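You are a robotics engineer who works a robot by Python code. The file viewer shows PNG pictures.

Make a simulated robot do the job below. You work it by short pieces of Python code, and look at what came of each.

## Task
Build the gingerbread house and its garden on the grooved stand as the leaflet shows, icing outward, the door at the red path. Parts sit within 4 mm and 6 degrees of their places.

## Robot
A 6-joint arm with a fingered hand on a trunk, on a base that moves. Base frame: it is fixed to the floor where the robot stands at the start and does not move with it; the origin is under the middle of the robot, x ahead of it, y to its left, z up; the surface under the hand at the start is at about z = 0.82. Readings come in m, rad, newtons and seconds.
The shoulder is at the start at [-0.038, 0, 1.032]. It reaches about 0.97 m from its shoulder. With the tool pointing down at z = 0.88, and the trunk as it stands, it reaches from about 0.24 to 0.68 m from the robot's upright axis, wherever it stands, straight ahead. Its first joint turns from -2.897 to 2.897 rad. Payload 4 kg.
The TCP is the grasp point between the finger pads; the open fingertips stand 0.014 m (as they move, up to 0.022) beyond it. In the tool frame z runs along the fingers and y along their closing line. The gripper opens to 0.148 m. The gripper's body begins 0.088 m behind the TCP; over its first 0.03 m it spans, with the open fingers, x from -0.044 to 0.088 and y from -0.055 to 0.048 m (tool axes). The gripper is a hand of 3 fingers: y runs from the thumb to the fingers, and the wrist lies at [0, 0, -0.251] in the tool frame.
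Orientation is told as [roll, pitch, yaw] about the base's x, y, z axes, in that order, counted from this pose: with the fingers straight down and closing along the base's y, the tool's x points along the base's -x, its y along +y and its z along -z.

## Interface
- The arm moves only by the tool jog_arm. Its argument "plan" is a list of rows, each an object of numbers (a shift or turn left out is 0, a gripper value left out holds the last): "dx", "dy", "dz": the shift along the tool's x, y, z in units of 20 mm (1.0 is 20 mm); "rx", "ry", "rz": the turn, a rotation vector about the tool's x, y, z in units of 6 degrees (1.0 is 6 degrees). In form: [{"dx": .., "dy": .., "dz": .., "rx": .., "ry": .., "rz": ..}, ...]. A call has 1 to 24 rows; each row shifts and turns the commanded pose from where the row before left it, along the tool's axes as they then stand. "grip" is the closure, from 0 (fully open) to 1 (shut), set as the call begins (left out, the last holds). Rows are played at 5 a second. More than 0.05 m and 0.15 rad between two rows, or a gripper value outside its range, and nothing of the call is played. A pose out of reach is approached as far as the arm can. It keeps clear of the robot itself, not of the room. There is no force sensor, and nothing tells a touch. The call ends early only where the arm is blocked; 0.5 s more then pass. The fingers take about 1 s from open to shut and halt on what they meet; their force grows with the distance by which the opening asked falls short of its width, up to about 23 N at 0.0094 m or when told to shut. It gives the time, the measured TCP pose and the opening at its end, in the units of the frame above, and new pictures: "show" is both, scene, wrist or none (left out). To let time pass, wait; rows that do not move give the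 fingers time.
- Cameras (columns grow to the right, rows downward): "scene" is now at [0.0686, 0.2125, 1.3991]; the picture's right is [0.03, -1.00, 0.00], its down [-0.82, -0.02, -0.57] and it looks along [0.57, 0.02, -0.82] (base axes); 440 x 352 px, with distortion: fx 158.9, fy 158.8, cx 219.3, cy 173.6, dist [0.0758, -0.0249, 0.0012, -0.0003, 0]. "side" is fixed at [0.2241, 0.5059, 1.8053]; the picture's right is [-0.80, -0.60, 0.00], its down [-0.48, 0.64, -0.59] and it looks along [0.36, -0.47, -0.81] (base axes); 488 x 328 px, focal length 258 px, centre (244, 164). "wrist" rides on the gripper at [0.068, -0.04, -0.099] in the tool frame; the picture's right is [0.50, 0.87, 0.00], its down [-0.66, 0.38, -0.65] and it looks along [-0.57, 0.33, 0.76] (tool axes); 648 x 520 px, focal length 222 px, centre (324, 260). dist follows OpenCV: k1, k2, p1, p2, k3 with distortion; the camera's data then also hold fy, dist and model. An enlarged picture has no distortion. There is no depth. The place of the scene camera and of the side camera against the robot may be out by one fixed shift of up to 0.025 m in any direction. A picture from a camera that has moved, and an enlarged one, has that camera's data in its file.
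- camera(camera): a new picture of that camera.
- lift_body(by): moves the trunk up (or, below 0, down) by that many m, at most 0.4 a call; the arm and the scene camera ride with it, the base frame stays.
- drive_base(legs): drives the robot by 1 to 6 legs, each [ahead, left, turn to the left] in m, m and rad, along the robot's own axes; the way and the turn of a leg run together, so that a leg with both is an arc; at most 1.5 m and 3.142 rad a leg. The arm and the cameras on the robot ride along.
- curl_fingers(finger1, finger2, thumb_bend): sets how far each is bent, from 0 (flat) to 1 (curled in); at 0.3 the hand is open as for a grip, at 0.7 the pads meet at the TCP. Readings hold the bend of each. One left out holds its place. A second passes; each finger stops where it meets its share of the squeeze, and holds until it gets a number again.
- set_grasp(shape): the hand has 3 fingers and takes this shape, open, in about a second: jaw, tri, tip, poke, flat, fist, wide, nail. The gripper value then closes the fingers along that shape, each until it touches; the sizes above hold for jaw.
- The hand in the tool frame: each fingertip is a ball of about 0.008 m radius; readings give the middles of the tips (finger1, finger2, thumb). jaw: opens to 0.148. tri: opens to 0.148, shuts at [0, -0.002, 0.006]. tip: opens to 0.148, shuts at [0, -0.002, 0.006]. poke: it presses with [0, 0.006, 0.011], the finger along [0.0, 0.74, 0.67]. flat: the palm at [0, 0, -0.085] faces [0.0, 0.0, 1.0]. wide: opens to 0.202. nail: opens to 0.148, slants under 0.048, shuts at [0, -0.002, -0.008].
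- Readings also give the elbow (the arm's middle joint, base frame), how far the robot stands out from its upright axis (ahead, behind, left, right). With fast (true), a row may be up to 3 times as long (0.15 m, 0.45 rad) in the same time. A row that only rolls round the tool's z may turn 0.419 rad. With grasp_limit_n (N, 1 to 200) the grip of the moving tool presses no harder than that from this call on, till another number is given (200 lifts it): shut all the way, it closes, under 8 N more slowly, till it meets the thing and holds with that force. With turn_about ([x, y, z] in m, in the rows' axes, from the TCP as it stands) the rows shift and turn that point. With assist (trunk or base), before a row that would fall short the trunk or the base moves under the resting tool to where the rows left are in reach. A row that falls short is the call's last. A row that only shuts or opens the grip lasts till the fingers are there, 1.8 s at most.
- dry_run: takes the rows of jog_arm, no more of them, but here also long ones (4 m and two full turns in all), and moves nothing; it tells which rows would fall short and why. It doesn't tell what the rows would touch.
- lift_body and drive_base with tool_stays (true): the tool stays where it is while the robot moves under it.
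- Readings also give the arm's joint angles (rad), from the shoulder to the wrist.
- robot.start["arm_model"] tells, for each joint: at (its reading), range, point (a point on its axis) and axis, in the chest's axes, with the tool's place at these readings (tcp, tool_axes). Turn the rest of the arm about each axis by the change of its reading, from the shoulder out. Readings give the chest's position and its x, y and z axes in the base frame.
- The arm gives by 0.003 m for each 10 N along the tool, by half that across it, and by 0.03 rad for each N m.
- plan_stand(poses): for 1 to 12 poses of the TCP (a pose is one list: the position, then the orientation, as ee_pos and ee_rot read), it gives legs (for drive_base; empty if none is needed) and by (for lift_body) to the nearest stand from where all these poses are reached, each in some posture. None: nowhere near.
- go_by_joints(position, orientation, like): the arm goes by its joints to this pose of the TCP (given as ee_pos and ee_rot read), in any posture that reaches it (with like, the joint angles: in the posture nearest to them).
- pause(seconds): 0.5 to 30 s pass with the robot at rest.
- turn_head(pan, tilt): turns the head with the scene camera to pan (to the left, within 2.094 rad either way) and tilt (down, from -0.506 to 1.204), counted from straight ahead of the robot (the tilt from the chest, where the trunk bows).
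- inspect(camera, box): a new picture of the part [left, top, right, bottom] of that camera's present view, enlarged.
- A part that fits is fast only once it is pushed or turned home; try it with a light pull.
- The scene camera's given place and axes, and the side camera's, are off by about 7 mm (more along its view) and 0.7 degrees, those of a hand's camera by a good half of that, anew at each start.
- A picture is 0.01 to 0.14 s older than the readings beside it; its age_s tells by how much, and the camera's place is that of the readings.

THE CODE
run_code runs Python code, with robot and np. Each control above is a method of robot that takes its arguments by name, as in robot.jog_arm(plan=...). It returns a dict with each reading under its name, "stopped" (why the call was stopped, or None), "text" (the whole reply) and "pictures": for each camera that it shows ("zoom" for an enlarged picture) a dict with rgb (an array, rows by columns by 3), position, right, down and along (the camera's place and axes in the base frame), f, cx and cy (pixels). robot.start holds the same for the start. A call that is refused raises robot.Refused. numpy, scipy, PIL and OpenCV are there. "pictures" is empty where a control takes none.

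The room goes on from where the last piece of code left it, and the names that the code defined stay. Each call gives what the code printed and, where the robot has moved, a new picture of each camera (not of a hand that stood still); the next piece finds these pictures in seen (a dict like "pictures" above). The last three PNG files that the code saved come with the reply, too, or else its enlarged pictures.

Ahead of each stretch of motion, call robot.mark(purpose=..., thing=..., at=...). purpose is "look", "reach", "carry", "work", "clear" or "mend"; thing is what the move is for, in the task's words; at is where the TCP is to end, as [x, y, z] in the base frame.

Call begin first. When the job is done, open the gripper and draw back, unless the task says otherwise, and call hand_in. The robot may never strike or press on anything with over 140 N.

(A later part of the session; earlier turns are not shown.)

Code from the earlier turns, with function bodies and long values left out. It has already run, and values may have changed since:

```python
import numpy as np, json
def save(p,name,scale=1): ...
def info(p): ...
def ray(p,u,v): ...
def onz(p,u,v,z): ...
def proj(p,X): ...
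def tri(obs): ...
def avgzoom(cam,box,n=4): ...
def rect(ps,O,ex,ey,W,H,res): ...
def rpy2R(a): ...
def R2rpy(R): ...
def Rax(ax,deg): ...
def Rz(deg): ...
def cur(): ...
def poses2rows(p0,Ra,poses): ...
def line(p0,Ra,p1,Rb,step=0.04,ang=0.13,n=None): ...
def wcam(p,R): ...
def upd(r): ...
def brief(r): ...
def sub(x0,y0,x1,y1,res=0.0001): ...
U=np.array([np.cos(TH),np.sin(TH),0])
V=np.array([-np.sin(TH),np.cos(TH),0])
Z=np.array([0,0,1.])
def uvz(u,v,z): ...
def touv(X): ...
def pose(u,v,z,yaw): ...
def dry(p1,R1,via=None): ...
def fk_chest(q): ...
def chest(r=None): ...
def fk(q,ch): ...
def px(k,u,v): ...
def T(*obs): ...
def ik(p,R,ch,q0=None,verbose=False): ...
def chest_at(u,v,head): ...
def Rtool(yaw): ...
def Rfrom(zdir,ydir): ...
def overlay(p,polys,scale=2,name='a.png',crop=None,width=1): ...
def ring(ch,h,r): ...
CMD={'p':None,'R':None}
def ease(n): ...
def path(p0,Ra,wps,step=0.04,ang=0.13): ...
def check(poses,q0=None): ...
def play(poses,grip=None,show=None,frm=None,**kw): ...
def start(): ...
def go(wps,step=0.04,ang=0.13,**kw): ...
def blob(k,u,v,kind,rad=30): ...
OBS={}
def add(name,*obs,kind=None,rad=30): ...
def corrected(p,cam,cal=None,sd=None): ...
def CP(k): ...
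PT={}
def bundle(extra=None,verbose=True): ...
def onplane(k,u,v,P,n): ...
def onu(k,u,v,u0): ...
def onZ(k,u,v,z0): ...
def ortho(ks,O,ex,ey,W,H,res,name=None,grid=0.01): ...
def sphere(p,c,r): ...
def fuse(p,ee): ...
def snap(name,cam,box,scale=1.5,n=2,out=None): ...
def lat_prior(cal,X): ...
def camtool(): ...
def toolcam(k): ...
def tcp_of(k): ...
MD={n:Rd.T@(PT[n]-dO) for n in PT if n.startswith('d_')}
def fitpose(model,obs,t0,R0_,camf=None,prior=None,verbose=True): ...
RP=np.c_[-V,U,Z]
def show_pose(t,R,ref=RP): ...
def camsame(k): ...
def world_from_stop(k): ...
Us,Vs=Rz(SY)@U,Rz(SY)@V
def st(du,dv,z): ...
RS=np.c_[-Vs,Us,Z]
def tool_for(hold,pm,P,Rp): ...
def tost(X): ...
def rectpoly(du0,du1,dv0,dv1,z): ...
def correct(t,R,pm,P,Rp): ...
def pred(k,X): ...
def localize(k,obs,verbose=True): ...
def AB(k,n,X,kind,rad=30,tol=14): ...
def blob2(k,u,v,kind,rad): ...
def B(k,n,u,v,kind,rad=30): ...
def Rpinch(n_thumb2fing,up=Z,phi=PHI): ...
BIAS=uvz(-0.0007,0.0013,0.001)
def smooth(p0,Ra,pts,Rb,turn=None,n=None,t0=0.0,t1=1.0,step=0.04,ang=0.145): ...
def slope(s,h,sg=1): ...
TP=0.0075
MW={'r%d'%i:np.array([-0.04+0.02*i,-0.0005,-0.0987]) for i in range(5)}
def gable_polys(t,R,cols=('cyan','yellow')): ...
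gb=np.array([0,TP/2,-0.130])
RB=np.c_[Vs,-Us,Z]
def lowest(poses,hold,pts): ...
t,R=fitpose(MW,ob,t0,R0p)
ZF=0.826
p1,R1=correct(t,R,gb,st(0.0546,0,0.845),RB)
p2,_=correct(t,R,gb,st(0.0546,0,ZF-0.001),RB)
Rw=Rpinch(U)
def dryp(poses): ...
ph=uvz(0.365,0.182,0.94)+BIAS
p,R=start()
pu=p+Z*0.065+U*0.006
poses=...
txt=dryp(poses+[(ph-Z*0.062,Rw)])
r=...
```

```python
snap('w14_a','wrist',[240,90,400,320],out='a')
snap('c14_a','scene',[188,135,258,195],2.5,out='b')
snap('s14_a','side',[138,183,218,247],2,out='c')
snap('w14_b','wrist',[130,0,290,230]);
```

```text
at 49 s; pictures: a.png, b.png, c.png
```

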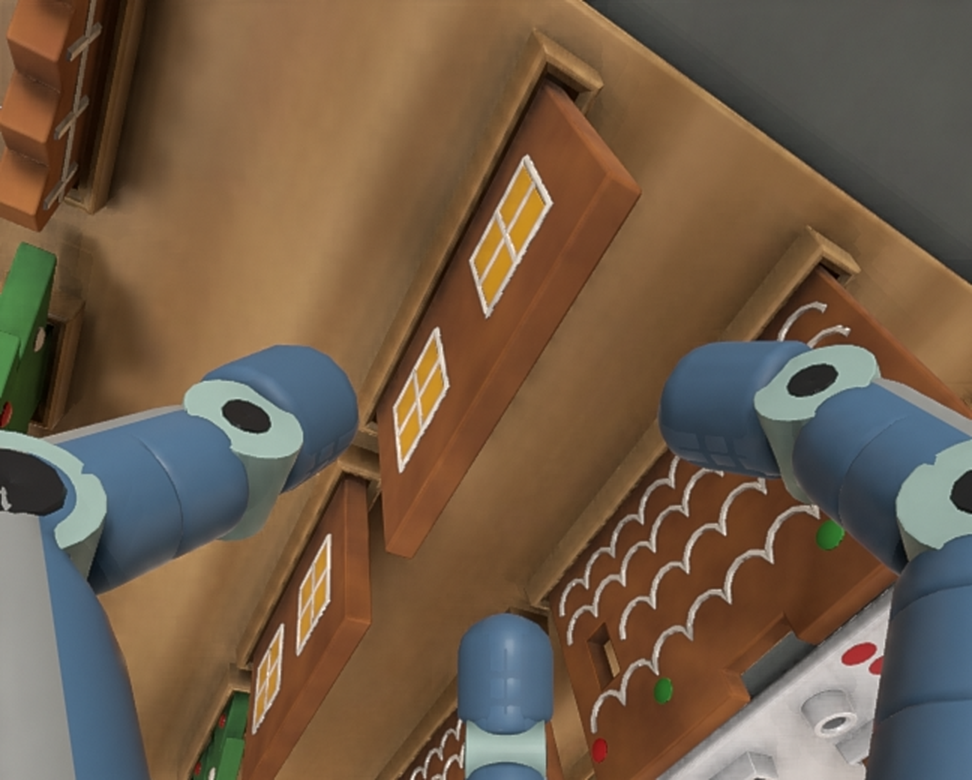

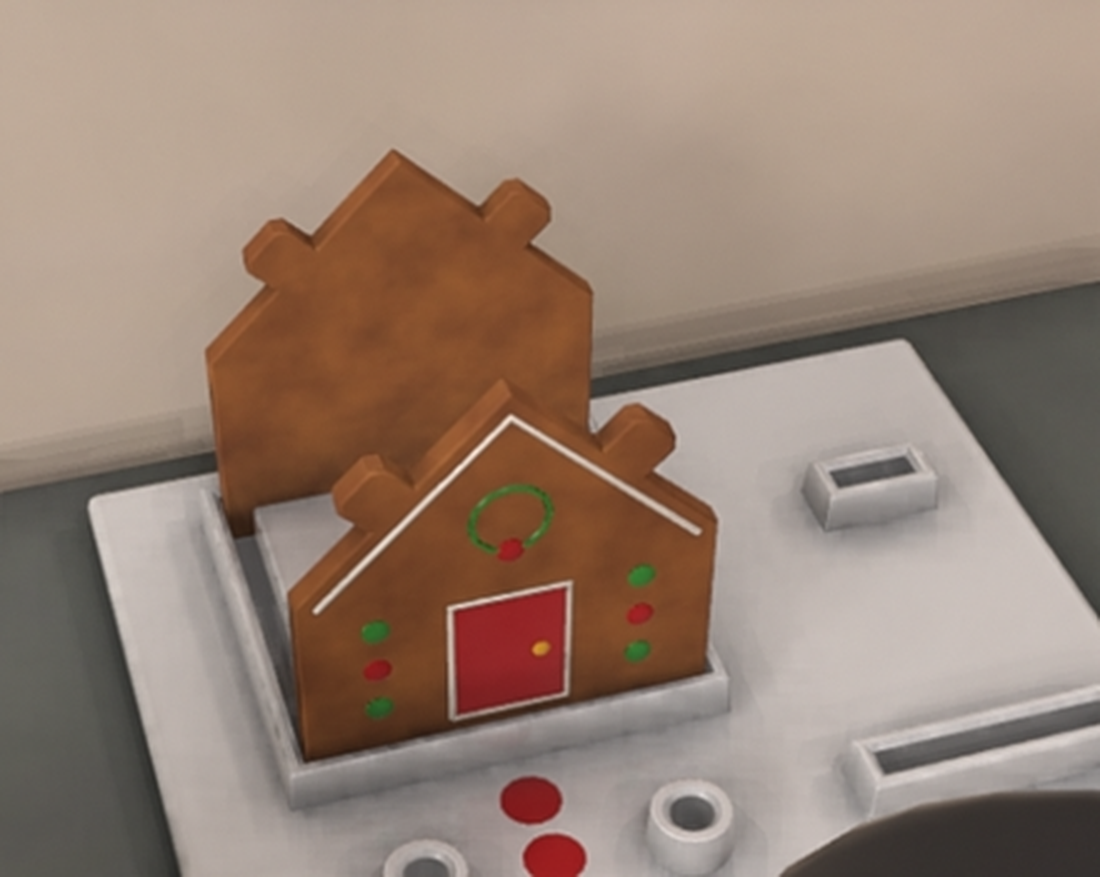

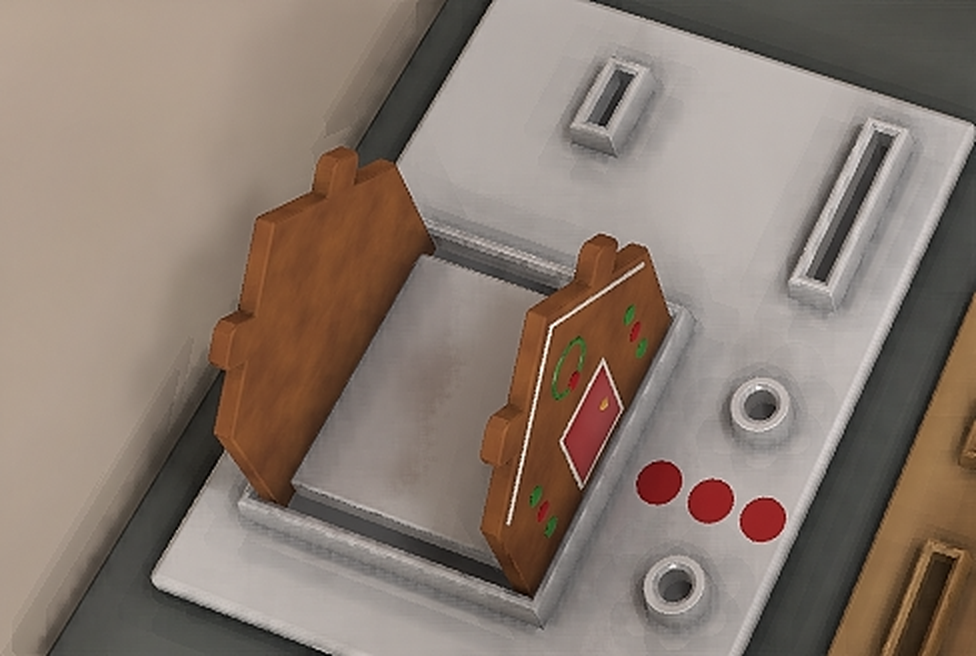

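```python
wl={'aTL':((191,324),(551,203),(621,667)),'aTR':((287,263),(487,315),(544,653)),'aBR':((310,293),(472,263),(457,595)),'aBL':((222,356),(527,158),(523,603)),
    'bTL':((351,220),(448,385),(477,638)),'bTR':((439,164),(401,469),(394,624)),'bBR':((454,199),(394,410),(319,567)),'bBL':((374,253),(438,330),(393,578))}
for n,(a,b,c) in wl.items(): add('wl_'+n,('c1_c',*a),('w14_a',*b),('w0_c',*c))
add('red1',('s14_a',659,483),('c14_a',531,801),kind='red',rad=45); add('red2',('s14_a',711,501),kind='red',rad=40); add('red3',('s14_a',763,519),kind='red',rad=40)
add('sockR',('s14_a',760,403),('c14_a',691,810),('w14_a',836,721)); add('sockL',('s14_a',675,584)); add('treeslot',('s14_a',613,96),('c14_a',874,469)); add('fslot',('s14_a',850,204)); add('in_BL',('c14_a',255,509))
add('rL_redR',('w14_a',600,749),('c1_a',602,701),('c2_a',721,838),kind='red'); add('rL_gR',('w14_a',664,690),('c1_a',497,758),kind='green')
sg=bundle(lat_prior,True); HC=np.mean([PT[n] for n in('in_FL','in_FR','in_BL','in_BR')],0)
for n in PT:
    if n.startswith(('wl_','rL','rR')): print(n,touv(PT[n]))
ob=[('c14_a','d_icing_apex',511,418),B('c14_a','d_redL',377,669,'red'),B('c14_a','d_gLU',375,632,'green'),B('c14_a','d_gLL',379,707,'green'),B('c14_a','d_gRL',637,650,'green'),B('c14_a','d_gRU',641,575,'green'),B('c14_a','d_redR',639,613,'red'),('c14_a','d_BL',453,719),('c14_a','d_TR',570,583),
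('s14_a','d_icing_apex',551,327),B('s14_a','d_redL',543,511,'red',20),B('s14_a','d_redR',635,331,'red',20),B('s14_a','d_gRU',630,315,'green',20),B('s14_a','d_gLU',536,496,'green',20),('s14_a','d_BL',584,487),('s14_a','d_TR',604,361)]
GF=fitpose(MD,ob,st(-0.0586,0,0.957),RS); show_pose(*GF,RS)
ob=[('c14_a',(.0595,TP,-.130),237,536),('c14_a',(-.0595,TP,-.0597),594,293),('c14_a',(.0595,0,-.0597),205,351),('c14_a',(0,0,0),393,148),('s14_a',(0,0,0),256,216),('s14_a',(.0595,0,-.0597),214,433),('s14_a',(-.0595,TP,-.0597),398,162),('s14_a',(-.0595,TP,-.130),435,247)]
GB=fitpose(MW,ob,st(0.0584,0,0.957),RB,prior=[.002,.002,.002,.03,.03,.02]); show_pose(*GB,RB)
for G in (GF,GB): print(tost([G[0]+G[1]@np.array([x,TP/2,z]) for x,z in[(-.0595,-.13),(.0595,-.13),(-.0595,-.06),(.0595,-.06),(0,0)]]))
overlay(CP('s14_a'),gable_polys(*GF)+gable_polys(*GB),3,'a.png',crop=(250,150,1150,980))
ortho(['w0_c','c1_c'],uvz(0.3655,0.182+0.07,0.91),-V,-Z,0.14,0.10,0.000125,'b'); ortho(['w14_a'],uvz(0.3655,0.182+0.07,0.91),-V,-Z,0.14,0.10,0.000125,'c');
```

```text
w0_b rms 0.77 []
c1_a rms 0.38 []
s_a rms 0.76 []
z5 rms 0.51 []
w1_a rms 1.04 [('fslot', 3.4)]
c2_a rms 0.29 []
w2_a rms 0.85 []
c4_a rms 0.41 []
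w0_a rms 0.8 []
c1_b rms 0.65 []
s_b rms 0.8 []
w8_c rms 2.13 [('chim_top_BR', 3.3)]
w0_c rms 1.11 [('wl_aBL', 2.2)]
c1_c rms 0.72 []
s_c rms 0.23 []
z4 rms 0.77 []
c3_a rms 0.05 []
c6_a rms 0.54 []
c7_a rms 0.54 []
s14_a rms 0.81 []
c14_a rms 0.42 []
w1_b rms 0.78 []
w2_b rms 0.71 []
w6_a rms 1.29 [('sockL', 2.7)]
w5_a rms 0.47 []
w8_a rms 0.89 []
w14_a rms 0.77 []
wrist [-1.4  0.6 -2.5 -0.7 -1.3  1.4] +- [0.4 1.7 1.7 1.8 1.5 1.6]
scene [ -0.3   1.4  -5.4 -11.8  -0.8   1.9   2.6   1.9  13. ] side [-2.3 -6.1 -2.6 -3.   5.1  0.7]
rR_redR [ 0.4614 -0.0825  0.9076]
rR_gR [ 0.4608 -0.0485  0.9079]
rR_gL [0.4606 0.0196 0.9075]
wl_aTL [0.3641 0.219  0.8772]
wl_aTR [0.3639 0.1926 0.878 ]
wl_aBR [0.3643 0.1925 0.8499]
wl_aBL [0.3646 0.2188 0.8467]
wl_bTL [0.3645 0.1732 0.8766]
wl_bTR [0.3646 0.1465 0.8772]
wl_bBR [0.3643 0.1466 0.85  ]
wl_bBL [0.3646 0.1727 0.8483]
rL_redR [0.4599 0.0894 0.908 ]
rL_gR [0.4592 0.1236 0.9085]
res [0.2, 0.5, 0.3, 0.1, 0.2, 0.2, 0.2, 0.6, 0.5, 0.2, 0.9, 0.5, 0.4, 0.4, 1.1, 0.8]
sd [0.79 0.46 0.73 0.31 0.43 0.46]
uvz [0.7026 0.1    0.9593] rot about u,v,z [0.13 0.16 0.16]
res [1.9, 0.4, 1.0, 0.2, 0.5, 1.2, 1.2, 1.2]
sd [0.9  0.42 0.85 0.34 0.49 0.46]
uvz [0.8184 0.0982 0.9591] rot about u,v,z [-0.3  -0.19 -0.2 ]
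[[-0.0539  0.0595  0.8295]
 [-0.0536 -0.0595  0.8292]
 [-0.0537  0.0593  0.8995]
 [-0.0534 -0.0597  0.8992]
 [-0.0534 -0.0003  0.9593]]
[[ 0.0552 -0.0604  0.8294]
 [ 0.0556  0.0586  0.8288]
 [ 0.0549 -0.06    0.8994]
 [ 0.0553  0.059   0.8988]
 [ 0.0549 -0.0002  0.9591]]
at 49 s; pictures: a.png, b.png, c.png
```

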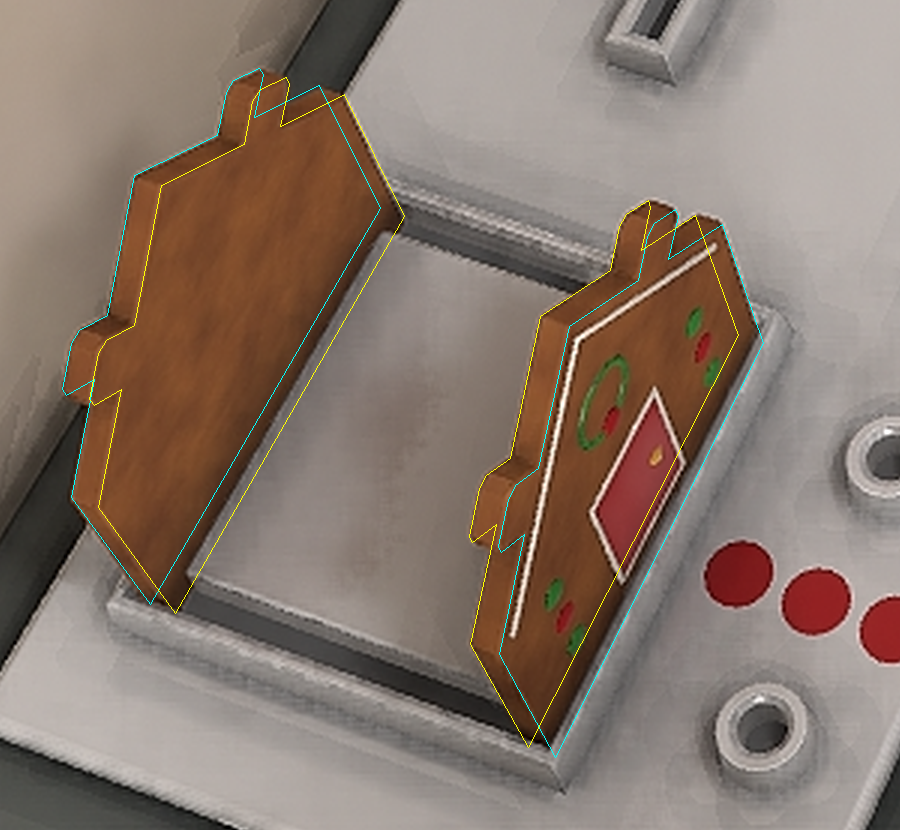

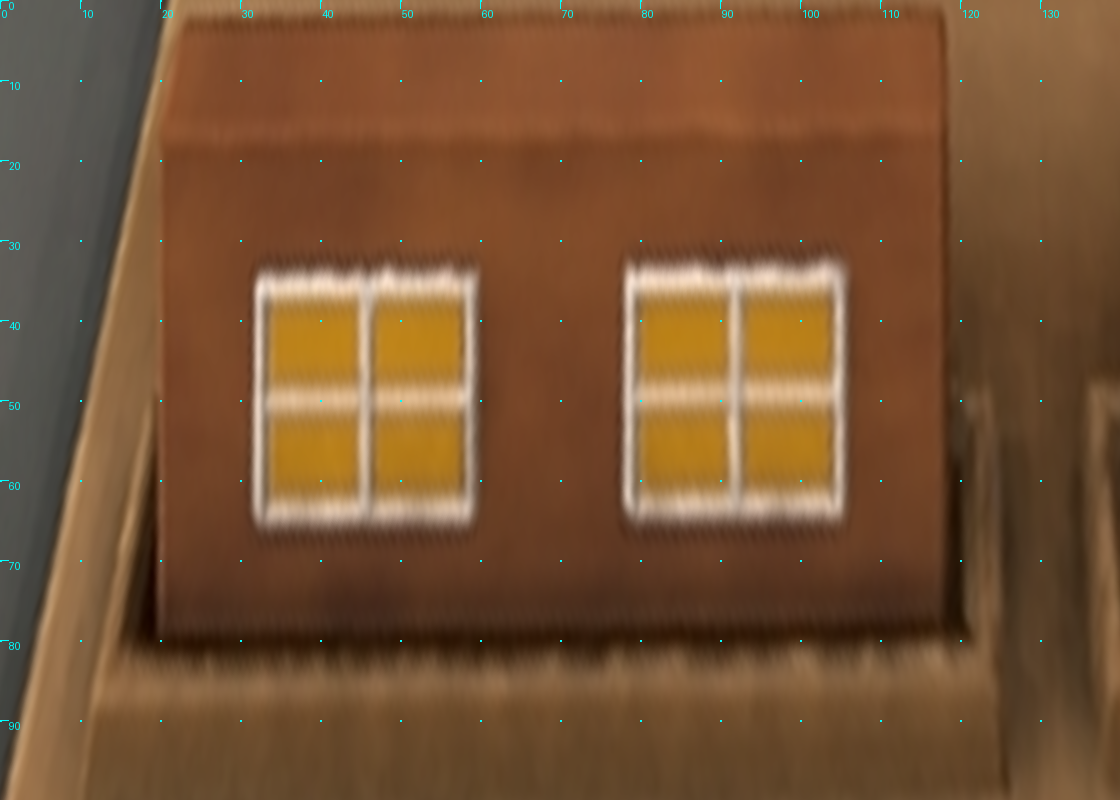

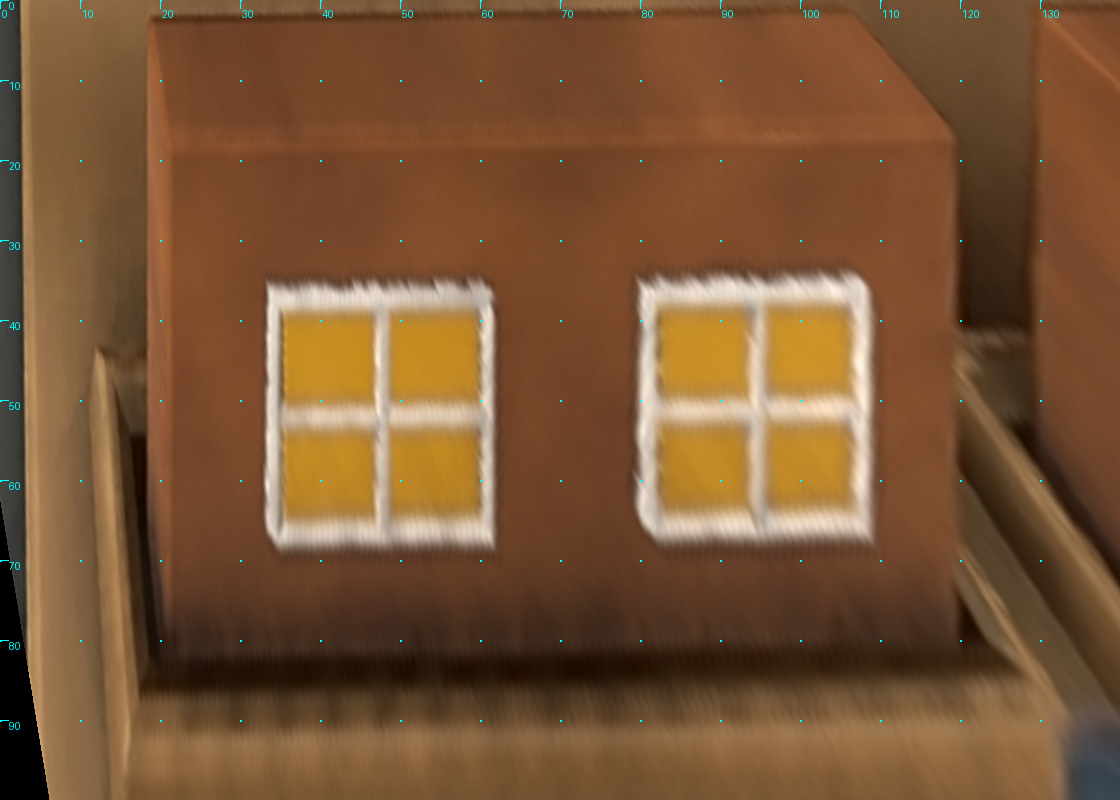

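```python
ZF=float(np.mean([PT[n][2] for n in('red1','red2','red3')]))-0.0002; ZR=float(HC[2]); print(ZF,ZR,touv(HC))
ML={}
for w_,(x0,x1) in {'a':(-.0362,-.0102),'b':(.0102,.0362)}.items():
    ML[w_+'TL']=np.array([x0,-.0007,-.0175]);ML[w_+'TR']=np.array([x1,-.0007,-.0175]);ML[w_+'BL']=np.array([x0,-.0007,-.0458]);ML[w_+'BR']=np.array([x1,-.0007,-.0458])
e,Rh=tcp_of('w14_a'); print(touv(e),touv(CMD['p']))
pg=CMD['p']+(uvz(0.3657,0.1827,0.881)-e)
robot.mark(purpose='reach',thing='left side wall',at=pg.tolist())
r=go([(pg+Z*0.025+(CMD['p']-pg)*0.1,Rw,0.035),(pg,Rw,0.018)])
r=upd(robot.curl_fingers(finger1=0.66,finger2=0.66,thumb_bend=0.78)); print(r['t'],r['fingertips'],r['bend'],r['gripper_width'])
snap('w15_a','wrist',[240,90,400,320],out='a');
```

```text
0.8280598609864885 0.8421619874984935 [0.7597 0.0994 0.8422]
[0.3646 0.1816 0.9407] [0.3643 0.1833 0.941 ]
t 50.3 uvz [0.3659 0.1828 0.8803] err mm [ 0.5 -1.6 -1. ] deg [ 0.23  0.12 -0.19] w 0.06 q [-0.747, -0.499, 0.0, 2.512, -0.347, 0.86, 0.937] stopped None
{"joints allow a turn about the tool's z of": [1.92, -3.84]}
51.6 [[0.0176, 0.0121, 0.0084], [-0.0185, 0.0123, 0.0078], [-0.0008, -0.0081, 0.0041]] [0.62, 0.62, 0.68] 0.0123
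at 52 s; pictures: scene, wrist, side, a.png
```

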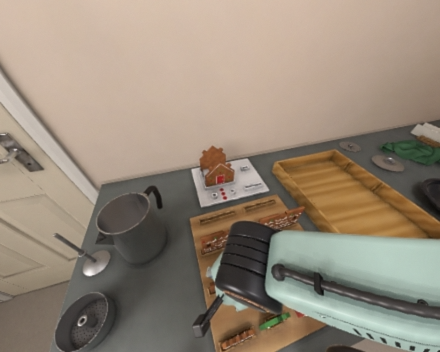

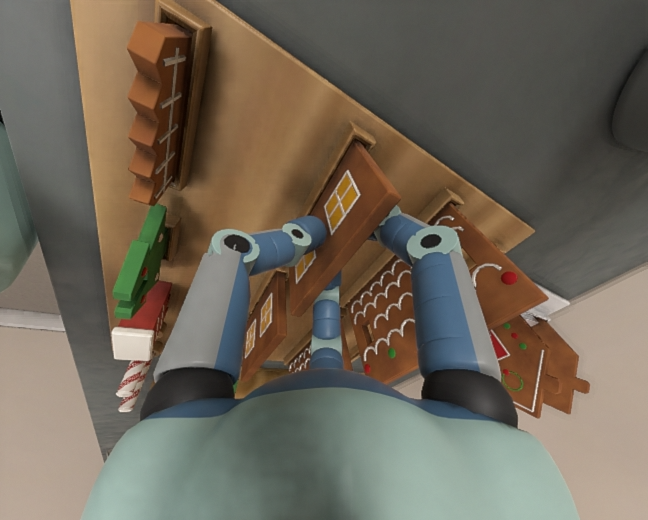

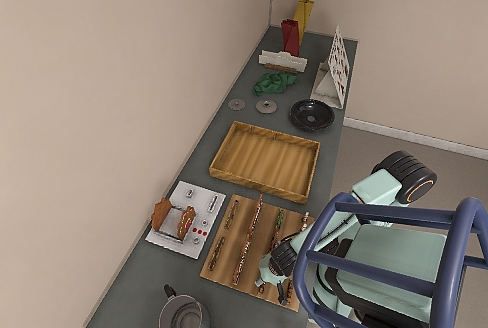

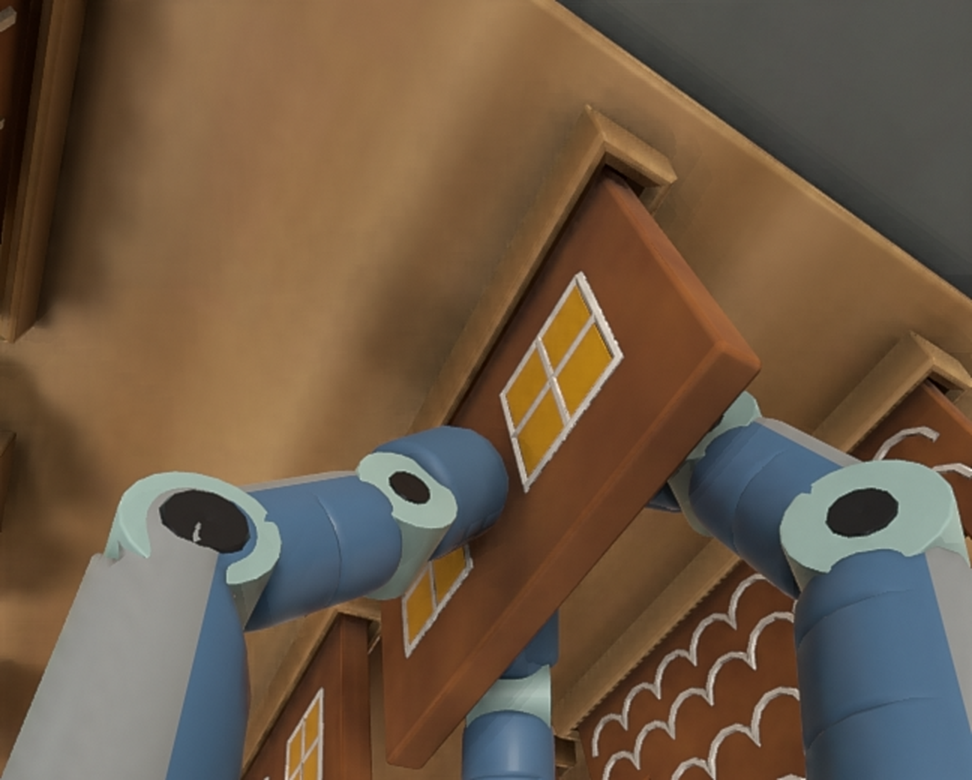

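```python
snap('w15_b','wrist',[100,0,260,220]); snap('w15_c','wrist',[90,200,230,420])
ob=[('w15_a','aBL',581,274),('w15_a','aTL',620,356),('w15_a','aTR',526,489),('w15_a','aBR',503,396),('w15_a','bTR',408,654)]
t,R=fitpose(ML,ob,uvz(0.365,0.1827,0.8945),RP,prior=[.003,.002,.002,.01,.03,.01]); show_pose(t,R)
e,Rh=tcp_of('w15_a'); HOLD=(Rh.T@(t-e),Rh.T@R); print(HOLD)
wb=np.array([0,TP/2,-0.069]); RL=np.c_[-Us,-Vs,Z]; RR=np.c_[Us,Vs,Z]
print(np.linalg.det(RL))
p2,R2=tool_for(HOLD,wb,st(0.0008,0.0557,0.925),RL); p2=p2+BIAS; print(touv(p2))
p,R=start(); pu=p+Z*0.02
poses=line(p,R,pu,R,n=2)+smooth(pu,R,[pu+Z*0.13,uvz(0.36,0.18,1.05),uvz(0.6,0.16,1.02),p2+Z*0.06,p2],R2,turn=-90,t0=0.2,t1=0.85,step=0.04)
print(len(poses),check(poses),dryp(poses))
for L_,(q,_) in zip(lowest(poses,HOLD,[(-.05,0,-.07),(.05,0,-.07)]),poses): print(L_.ravel().round(3),touv(q).round(3))
```

```text
res [1.0, 0.7, 1.6, 0.9, 1.0]
sd [0.5  0.24 0.64 0.4  0.59 0.31]
uvz [0.3645 0.1838 0.8941] rot about u,v,z [ 0.19 -0.9   0.  ]
(array([ 0.0001,  0.0009, -0.0147]), array([[-1.    ,  0.0033,  0.0002],
       [ 0.0033,  0.9883,  0.1527],
       [ 0.0003,  0.1527, -0.9883]]))
0.9999999999999999
[0.7606 0.1587 0.9804]
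17 {'err': np.float64(0.0), 'qmin': array([-0.82, -0.59,  0.  ,  0.7 , -0.35,  0.9 ,  0.89]), 'qmax': array([-0.26,  0.58,  0.  ,  2.49, -0.21,  1.69,  1.83]), 'qend': array([-0.26,  0.58,  0.  ,  0.7 , -0.21,  1.68,  1.82])} every row is in reach

[0.365 0.235 0.836 0.365 0.135 0.836] [0.365 0.184 0.891]
[0.365 0.235 0.846 0.365 0.135 0.846] [0.365 0.184 0.901]
[0.365 0.234 0.885 0.366 0.134 0.885] [0.366 0.184 0.94 ]
[0.371 0.233 0.923 0.372 0.133 0.923] [0.372 0.183 0.978]
[0.39  0.231 0.945 0.382 0.131 0.946] [0.387 0.181 1.001]
[0.414 0.228 0.957 0.392 0.131 0.957] [0.404 0.179 1.012]
[0.444 0.224 0.965 0.409 0.131 0.965] [0.427 0.177 1.021]
[0.479 0.219 0.97  0.431 0.131 0.97 ] [0.456 0.175 1.026]
[0.518 0.213 0.973 0.458 0.133 0.973] [0.489 0.172 1.029]
[0.56  0.206 0.974 0.489 0.135 0.974] [0.525 0.17  1.03 ]
[0.603 0.198 0.974 0.523 0.138 0.974] [0.564 0.167 1.029]
[0.646 0.19  0.972 0.558 0.142 0.972] [0.602 0.165 1.028]
[0.687 0.182 0.97  0.594 0.146 0.97 ] [0.641 0.163 1.025]
[0.725 0.174 0.966 0.628 0.151 0.966] [0.677 0.161 1.021]
[0.758 0.166 0.961 0.658 0.157 0.961] [0.708 0.16  1.016]
[0.787 0.16  0.952 0.687 0.161 0.952] [0.737 0.159 1.008]
[0.811 0.159 0.925 0.711 0.161 0.925] [0.761 0.159 0.98 ]
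at 52 s; pictures: scene, wrist, side, 275_zoom.png, 276_zoom.png, 277_zoom.png
```

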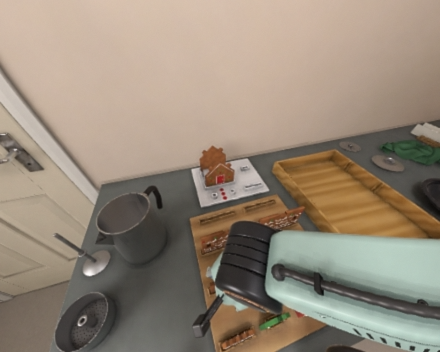

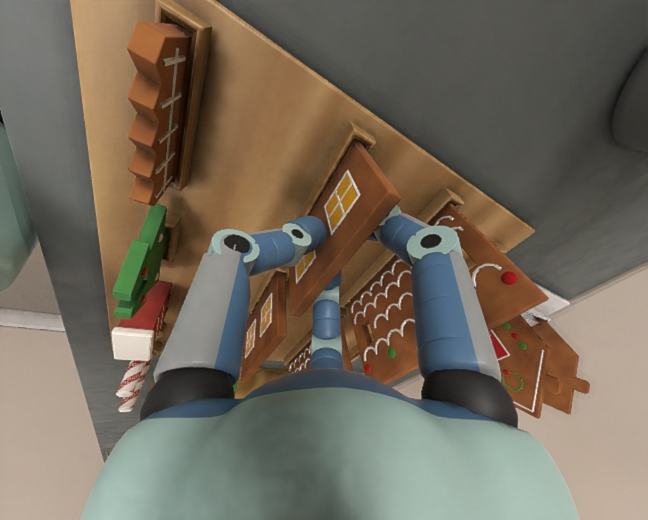

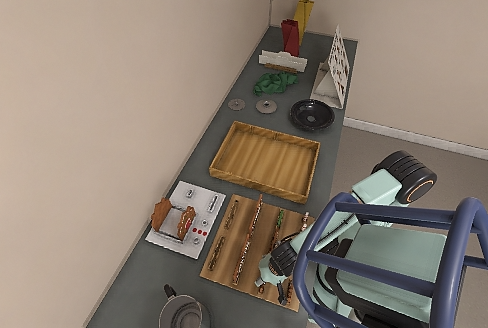

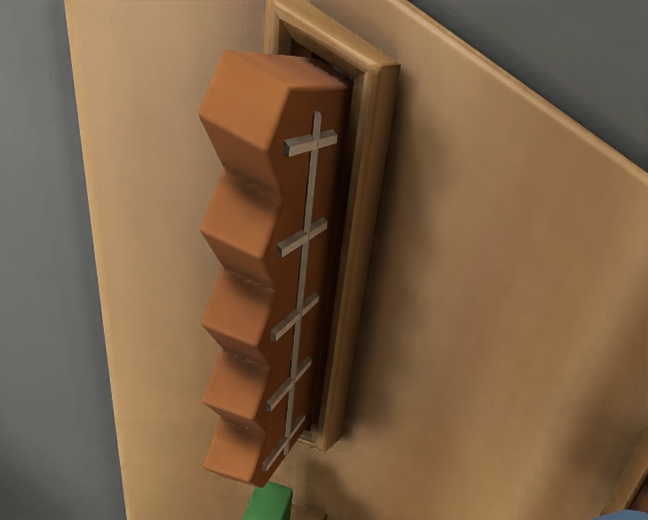

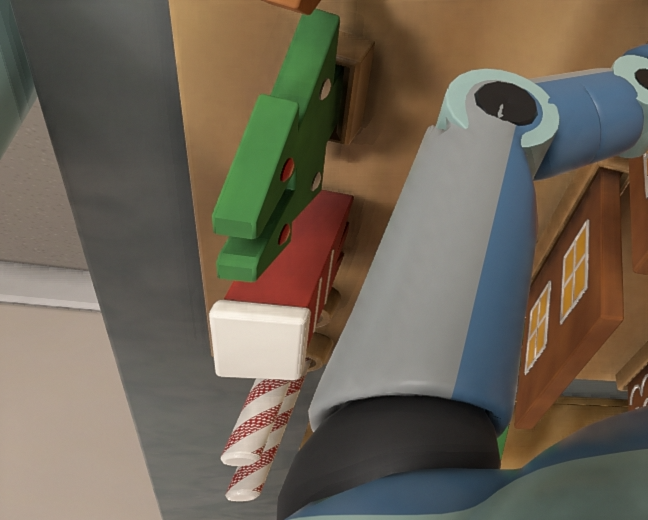

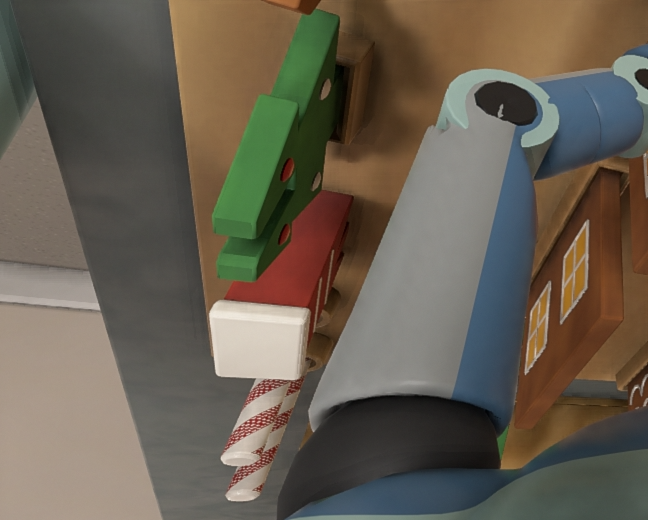

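```python
poses=line(p,R,pu,R,n=2)+smooth(pu,R,[pu+Z*0.12,uvz(0.37,0.08,1.04),uvz(0.6,0.17,1.03),p2+Z*0.06,p2],R2,turn=-90,t0=0.2,t1=0.85,step=0.04)
Ls=np.array(lowest(poses,HOLD,[(-.05,0,-.07),(.05,0,-.07)])); print(Ls.reshape(len(poses),-1).round(3)); txt=dryp(poses); print(txt)
assert 'every row' in txt
robot.mark(purpose='carry',thing='left side wall',at=(p2-Z*0.097).tolist())
r=play(poses,show='wrist')
snap('w16_a','wrist',[230,40,450,330],out='a')
snap('c16_a','scene',[183,130,263,198],2.5,out='b')
snap('s16_a','side',[138,183,218,257],2,out='c');
```

```text
[[0.365 0.235 0.836 0.365 0.135 0.836]
 [0.365 0.235 0.846 0.365 0.135 0.846]
 [0.366 0.23  0.884 0.366 0.13  0.884]
 [0.374 0.218 0.92  0.374 0.118 0.92 ]
 [0.393 0.207 0.94  0.385 0.107 0.94 ]
 [0.418 0.199 0.952 0.396 0.102 0.952]
 [0.448 0.192 0.961 0.413 0.099 0.961]
 [0.483 0.187 0.967 0.435 0.099 0.967]
 [0.522 0.182 0.971 0.462 0.103 0.971]
 [0.563 0.179 0.973 0.493 0.108 0.973]
 [0.606 0.177 0.974 0.526 0.116 0.974]
 [0.649 0.174 0.973 0.561 0.126 0.973]
 [0.689 0.171 0.971 0.596 0.135 0.971]
 [0.727 0.168 0.968 0.629 0.145 0.968]
 [0.759 0.163 0.962 0.659 0.154 0.962]
 [0.788 0.159 0.953 0.688 0.161 0.953]
 [0.811 0.159 0.925 0.711 0.161 0.925]]
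every row is in reach

t 55.5 uvz [0.7613 0.1559 0.9793] err mm [ 0.7 -2.9 -1.1] deg [0.19 0.12 0.02] w 0.0107 q [-0.248, 0.578, 0.0, 0.703, -0.201, 1.681, 1.812] stopped None
{"joints allow a turn about the tool's z of": [1.047, -4.712]}
at 56 s; pictures: scene, wrist, side, a.png, b.png, c.png
```

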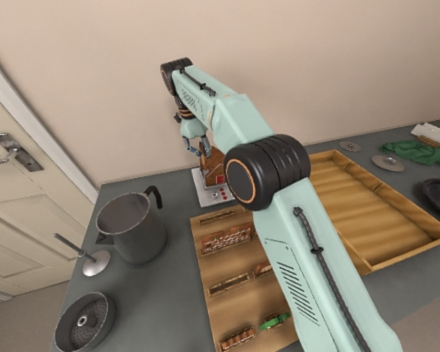

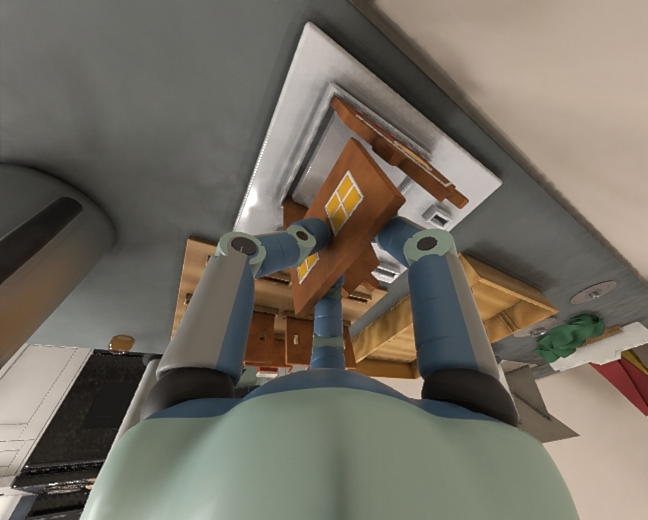

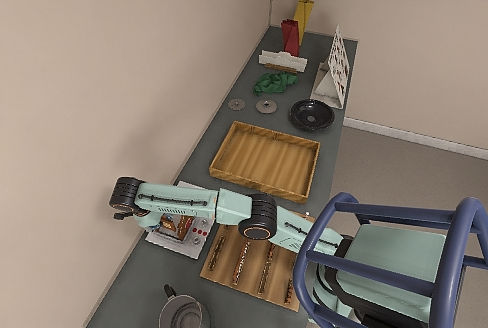

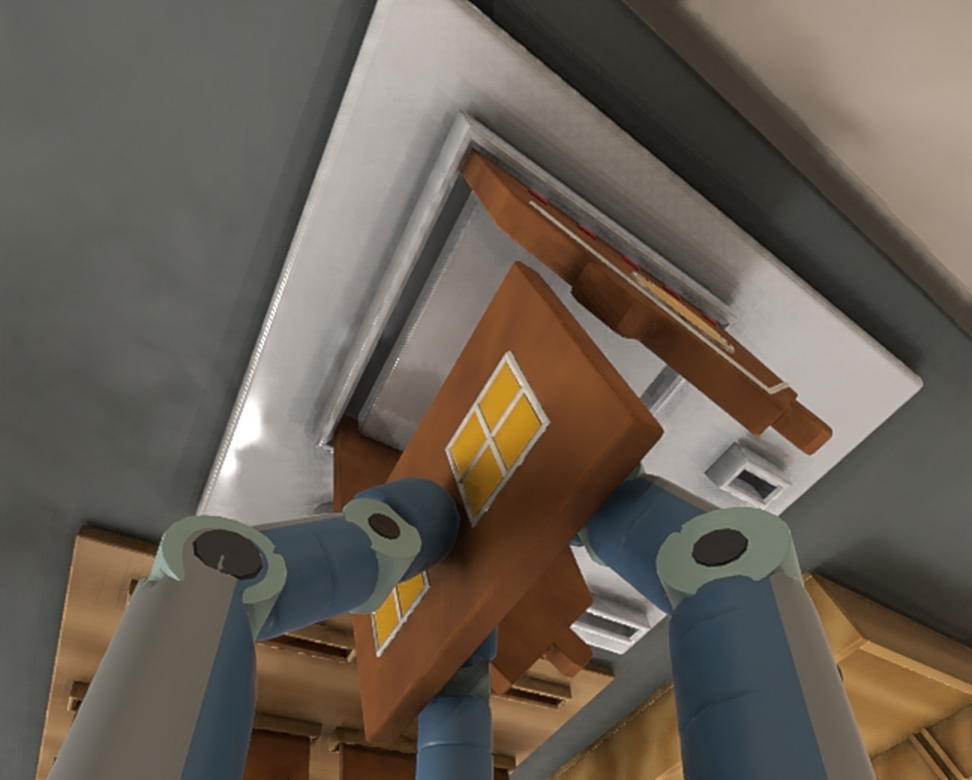

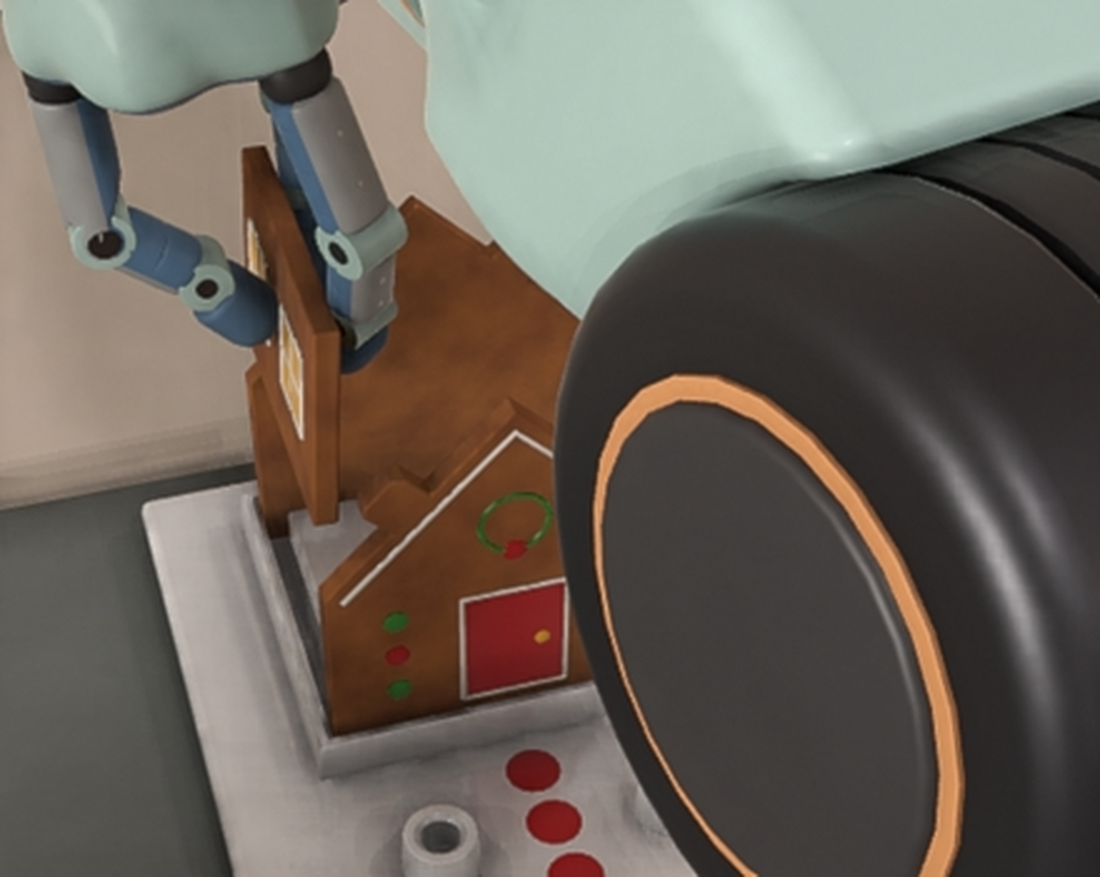

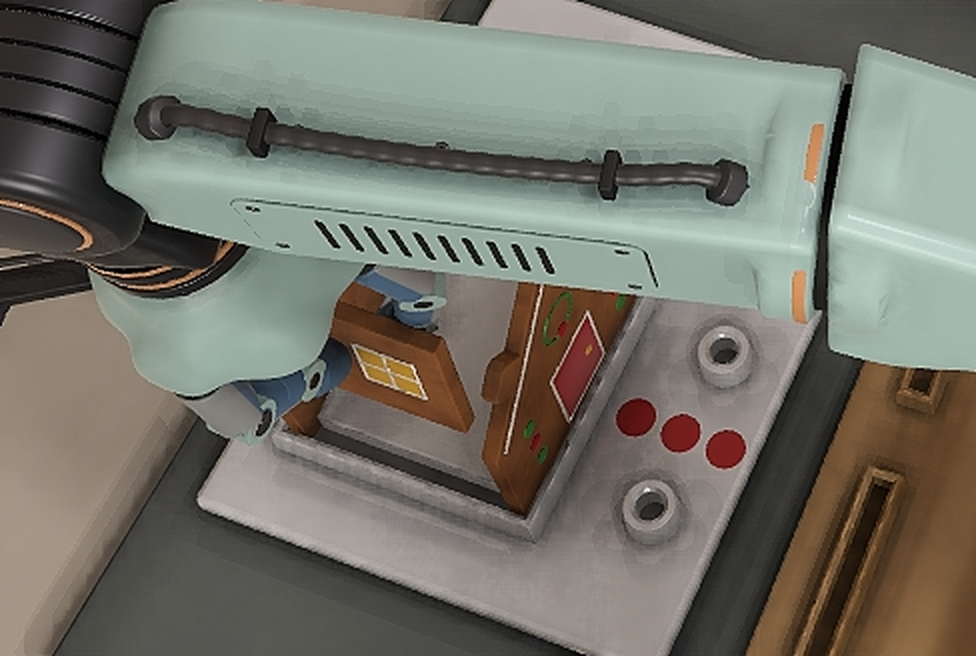

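```python
add('rim_BL',('w16_a',463,112),('w11_b',537,246),('w1_b',863,436),('w6_a',830,314),('w7_a',846,336),('w12_a',573,150))
add('in_BL',('w11_b',340,320),('w7_a',784,353),('w12_a',489,180))
add('in_BR',('w11_a',321,456))
add('red1',('w7_a',331,298),kind='red',rad=55); add('red2',('w7_a',253,260),kind='red',rad=55); add('red3',('w7_a',164,218),kind='red',rad=60)
add('st_BL',('w6_a',932,232),('w7_a',953,248),('w11_a',672,17),('w12_a',709,36))
add('st_BR',('w16_a',922,382),('c14_a',905,340),('z4',449,22),('z5',648,81))
add('treeslot',('w16_a',755,482))
add('red1',('c16_a',533,770),('s16_a',636,416),kind='red',rad=42); add('red2',('c16_a',553,821),('s16_a',680,433),kind='red',rad=42); add('sockL',('c16_a',440,832),('s16_a',652,507)); add('in_BL',('c16_a',289,513))
add('wg_apex',('w16_a',787,387),('c16_a',412,196)); del OBS['wg_apex']
sg=bundle(lat_prior,False); HC=np.mean([PT[n] for n in('in_FL','in_FR','in_BL','in_BR')],0)
ZF=float(np.mean([PT[n][2] for n in('red1','red2','red3')]))-0.0002; ZR=float(HC[2]); print(ZF,ZR,touv(HC),tost(PT['rim_BL']))
def refit_gables():
    ob=[('c14_a','d_icing_apex',511,418),B('c14_a','d_redL',377,669,'red'),B('c14_a','d_gLU',375,632,'green'),B('c14_a','d_gLL',379,707,'green'),B('c14_a','d_gRL',637,650,'green'),B('c14_a','d_gRU',641,575,'green'),B('c14_a','d_redR',639,613,'red'),('c14_a','d_BL',453,719),('c14_a','d_TR',570,583),
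    ('s14_a','d_icing_apex',551,327),B('s14_a','d_redL',543,511,'red',20),B('s14_a','d_redR',635,331,'red',20),B('s14_a','d_gRU',630,315,'green',20),B('s14_a','d_gLU',536,496,'green',20),('s14_a','d_BL',584,487),('s14_a','d_TR',604,361)]
    GF=fitpose(MD,ob,st(-0.0586,0,0.957),RS,verbose=False)
    ob=[('c14_a',(.0595,TP,-.130),237,536),('c14_a',(-.0595,TP,-.0597),594,293),('c14_a',(.0595,0,-.0597),205,351),('c14_a',(0,0,0),393,148),('s14_a',(0,0,0),256,216),('s14_a',(.0595,0,-.0597),214,433),('s14_a',(-.0595,TP,-.0597),398,162),('s14_a',(-.0595,TP,-.130),435,247)]
    GB=fitpose(MW,ob,st(0.0584,0,0.957),RB,prior=[.002,.002,.002,.03,.03,.02],verbose=False); return GF,GB
GF,GB=refit_gables()
for G in (GF,GB): print(tost([G[0]+G[1]@np.array([x,TP,z]) for x,z in[(-.0595,-.13),(.0595,-.13),(-.0595,-.06),(.0595,-.06),(0,0)]]))
ob=[('w16_a','aBL',509,353),('w16_a','aTL',547,423),('w16_a','aTR',474,524),('w16_a','aBR',448,451),('w16_a','bTR',379,654),('w16_a',(-.0493,TP,0),664,432),('w16_a',(.0493,0,0),367,742),
 ('s16_a','bTL',357,347),('s16_a','bTR',412,367),('s16_a','bBR',427,402),('s16_a','bBL',373,382),('c16_a',(-.0493,0,0),243,148),('c16_a',(-.0493,TP,0),265,146),('c16_a',(.0493,TP,0),339,332),('c16_a','bBR',302,437)]
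e,Rh=tcp_of('w16_a')
t,R=fitpose(ML,ob,e+Rh@HOLD[0],Rh@HOLD[1]); show_pose(t,R,RL); print(Rh.T@(t-e),(Rh.T@R).round(3))
for k,u,v in [('c16_a',314,525),('w16_a',516,260),('s16_a',470,433)]: print(k,(R.T@(onplane(k,u,v,t,R[:,1])-t)*1000).round(1))
def box_polys(t,R,w,h,th=TP): return [([t+R@np.array([x,y,z]) for x,z in [(-w/2,0),(w/2,0),(w/2,-h),(-w/2,-h),(-w/2,0)]],c) for y,c in zip((0,th),('cyan','yellow'))]
print('bottom',tost([t+R@np.array([x,TP/2,-0.069]) for x in(-.0493,0,.0493)]))
overlay(CP('w16_a'),box_polys(t,R,.0986,.069)+gable_polys(*GB)+gable_polys(*GF),2,'a.png'); overlay(CP('c16_a'),box_polys(t,R,.0986,.069),2.5,'b.png');
```

```text
wrist [-1.2  0.2 -2.3 -0.8 -1.6  1.1] +- [0.4 1.6 1.5 1.7 1.3 1.3]
scene [ -0.6   1.1  -5.8 -11.5  -0.6   1.2   2.1   2.   12.2] side [-2.4 -5.2 -3.6 -2.3  5.   0.7]
0.8270539826197848 0.8411613615381752 [0.7604 0.0996 0.8412] [0.0643 0.0655 0.8395]
[[-0.0504  0.0595  0.8286]
 [-0.0501 -0.0595  0.8284]
 [-0.0502  0.0593  0.8986]
 [-0.0499 -0.0597  0.8984]
 [-0.0498 -0.0003  0.9585]]
[[ 0.0512 -0.0603  0.8288]
 [ 0.0516  0.0587  0.8282]
 [ 0.0511 -0.0599  0.8988]
 [ 0.0515  0.0591  0.8981]
 [ 0.0511 -0.0001  0.9585]]
res [1.2, 1.0, 1.5, 1.9, 1.8, 1.0, 2.6, 2.3, 2.1, 3.1, 3.5, 1.5, 2.4, 2.1, 1.7]
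sd [0.18 0.38 0.29 0.59 0.37 0.43]
uvz [0.7611 0.153  0.9922] rot about u,v,z [ 3.31  0.07 -0.27]
[-0.0001  0.0039 -0.0127] [[-1.    -0.001 -0.   ]
 [-0.001  0.978  0.207]
 [ 0.     0.207 -0.978]]
c16_a [ 42.4  -0.  -75.1]
w16_a [-49.3   0.  -69.4]
s16_a [ 48.6  -0.  -71.8]
bottom [[ 0.049   0.0534  0.923 ]
 [-0.0003  0.0536  0.9231]
 [-0.0496  0.0538  0.9232]]
at 56 s; pictures: a.png, b.png
```

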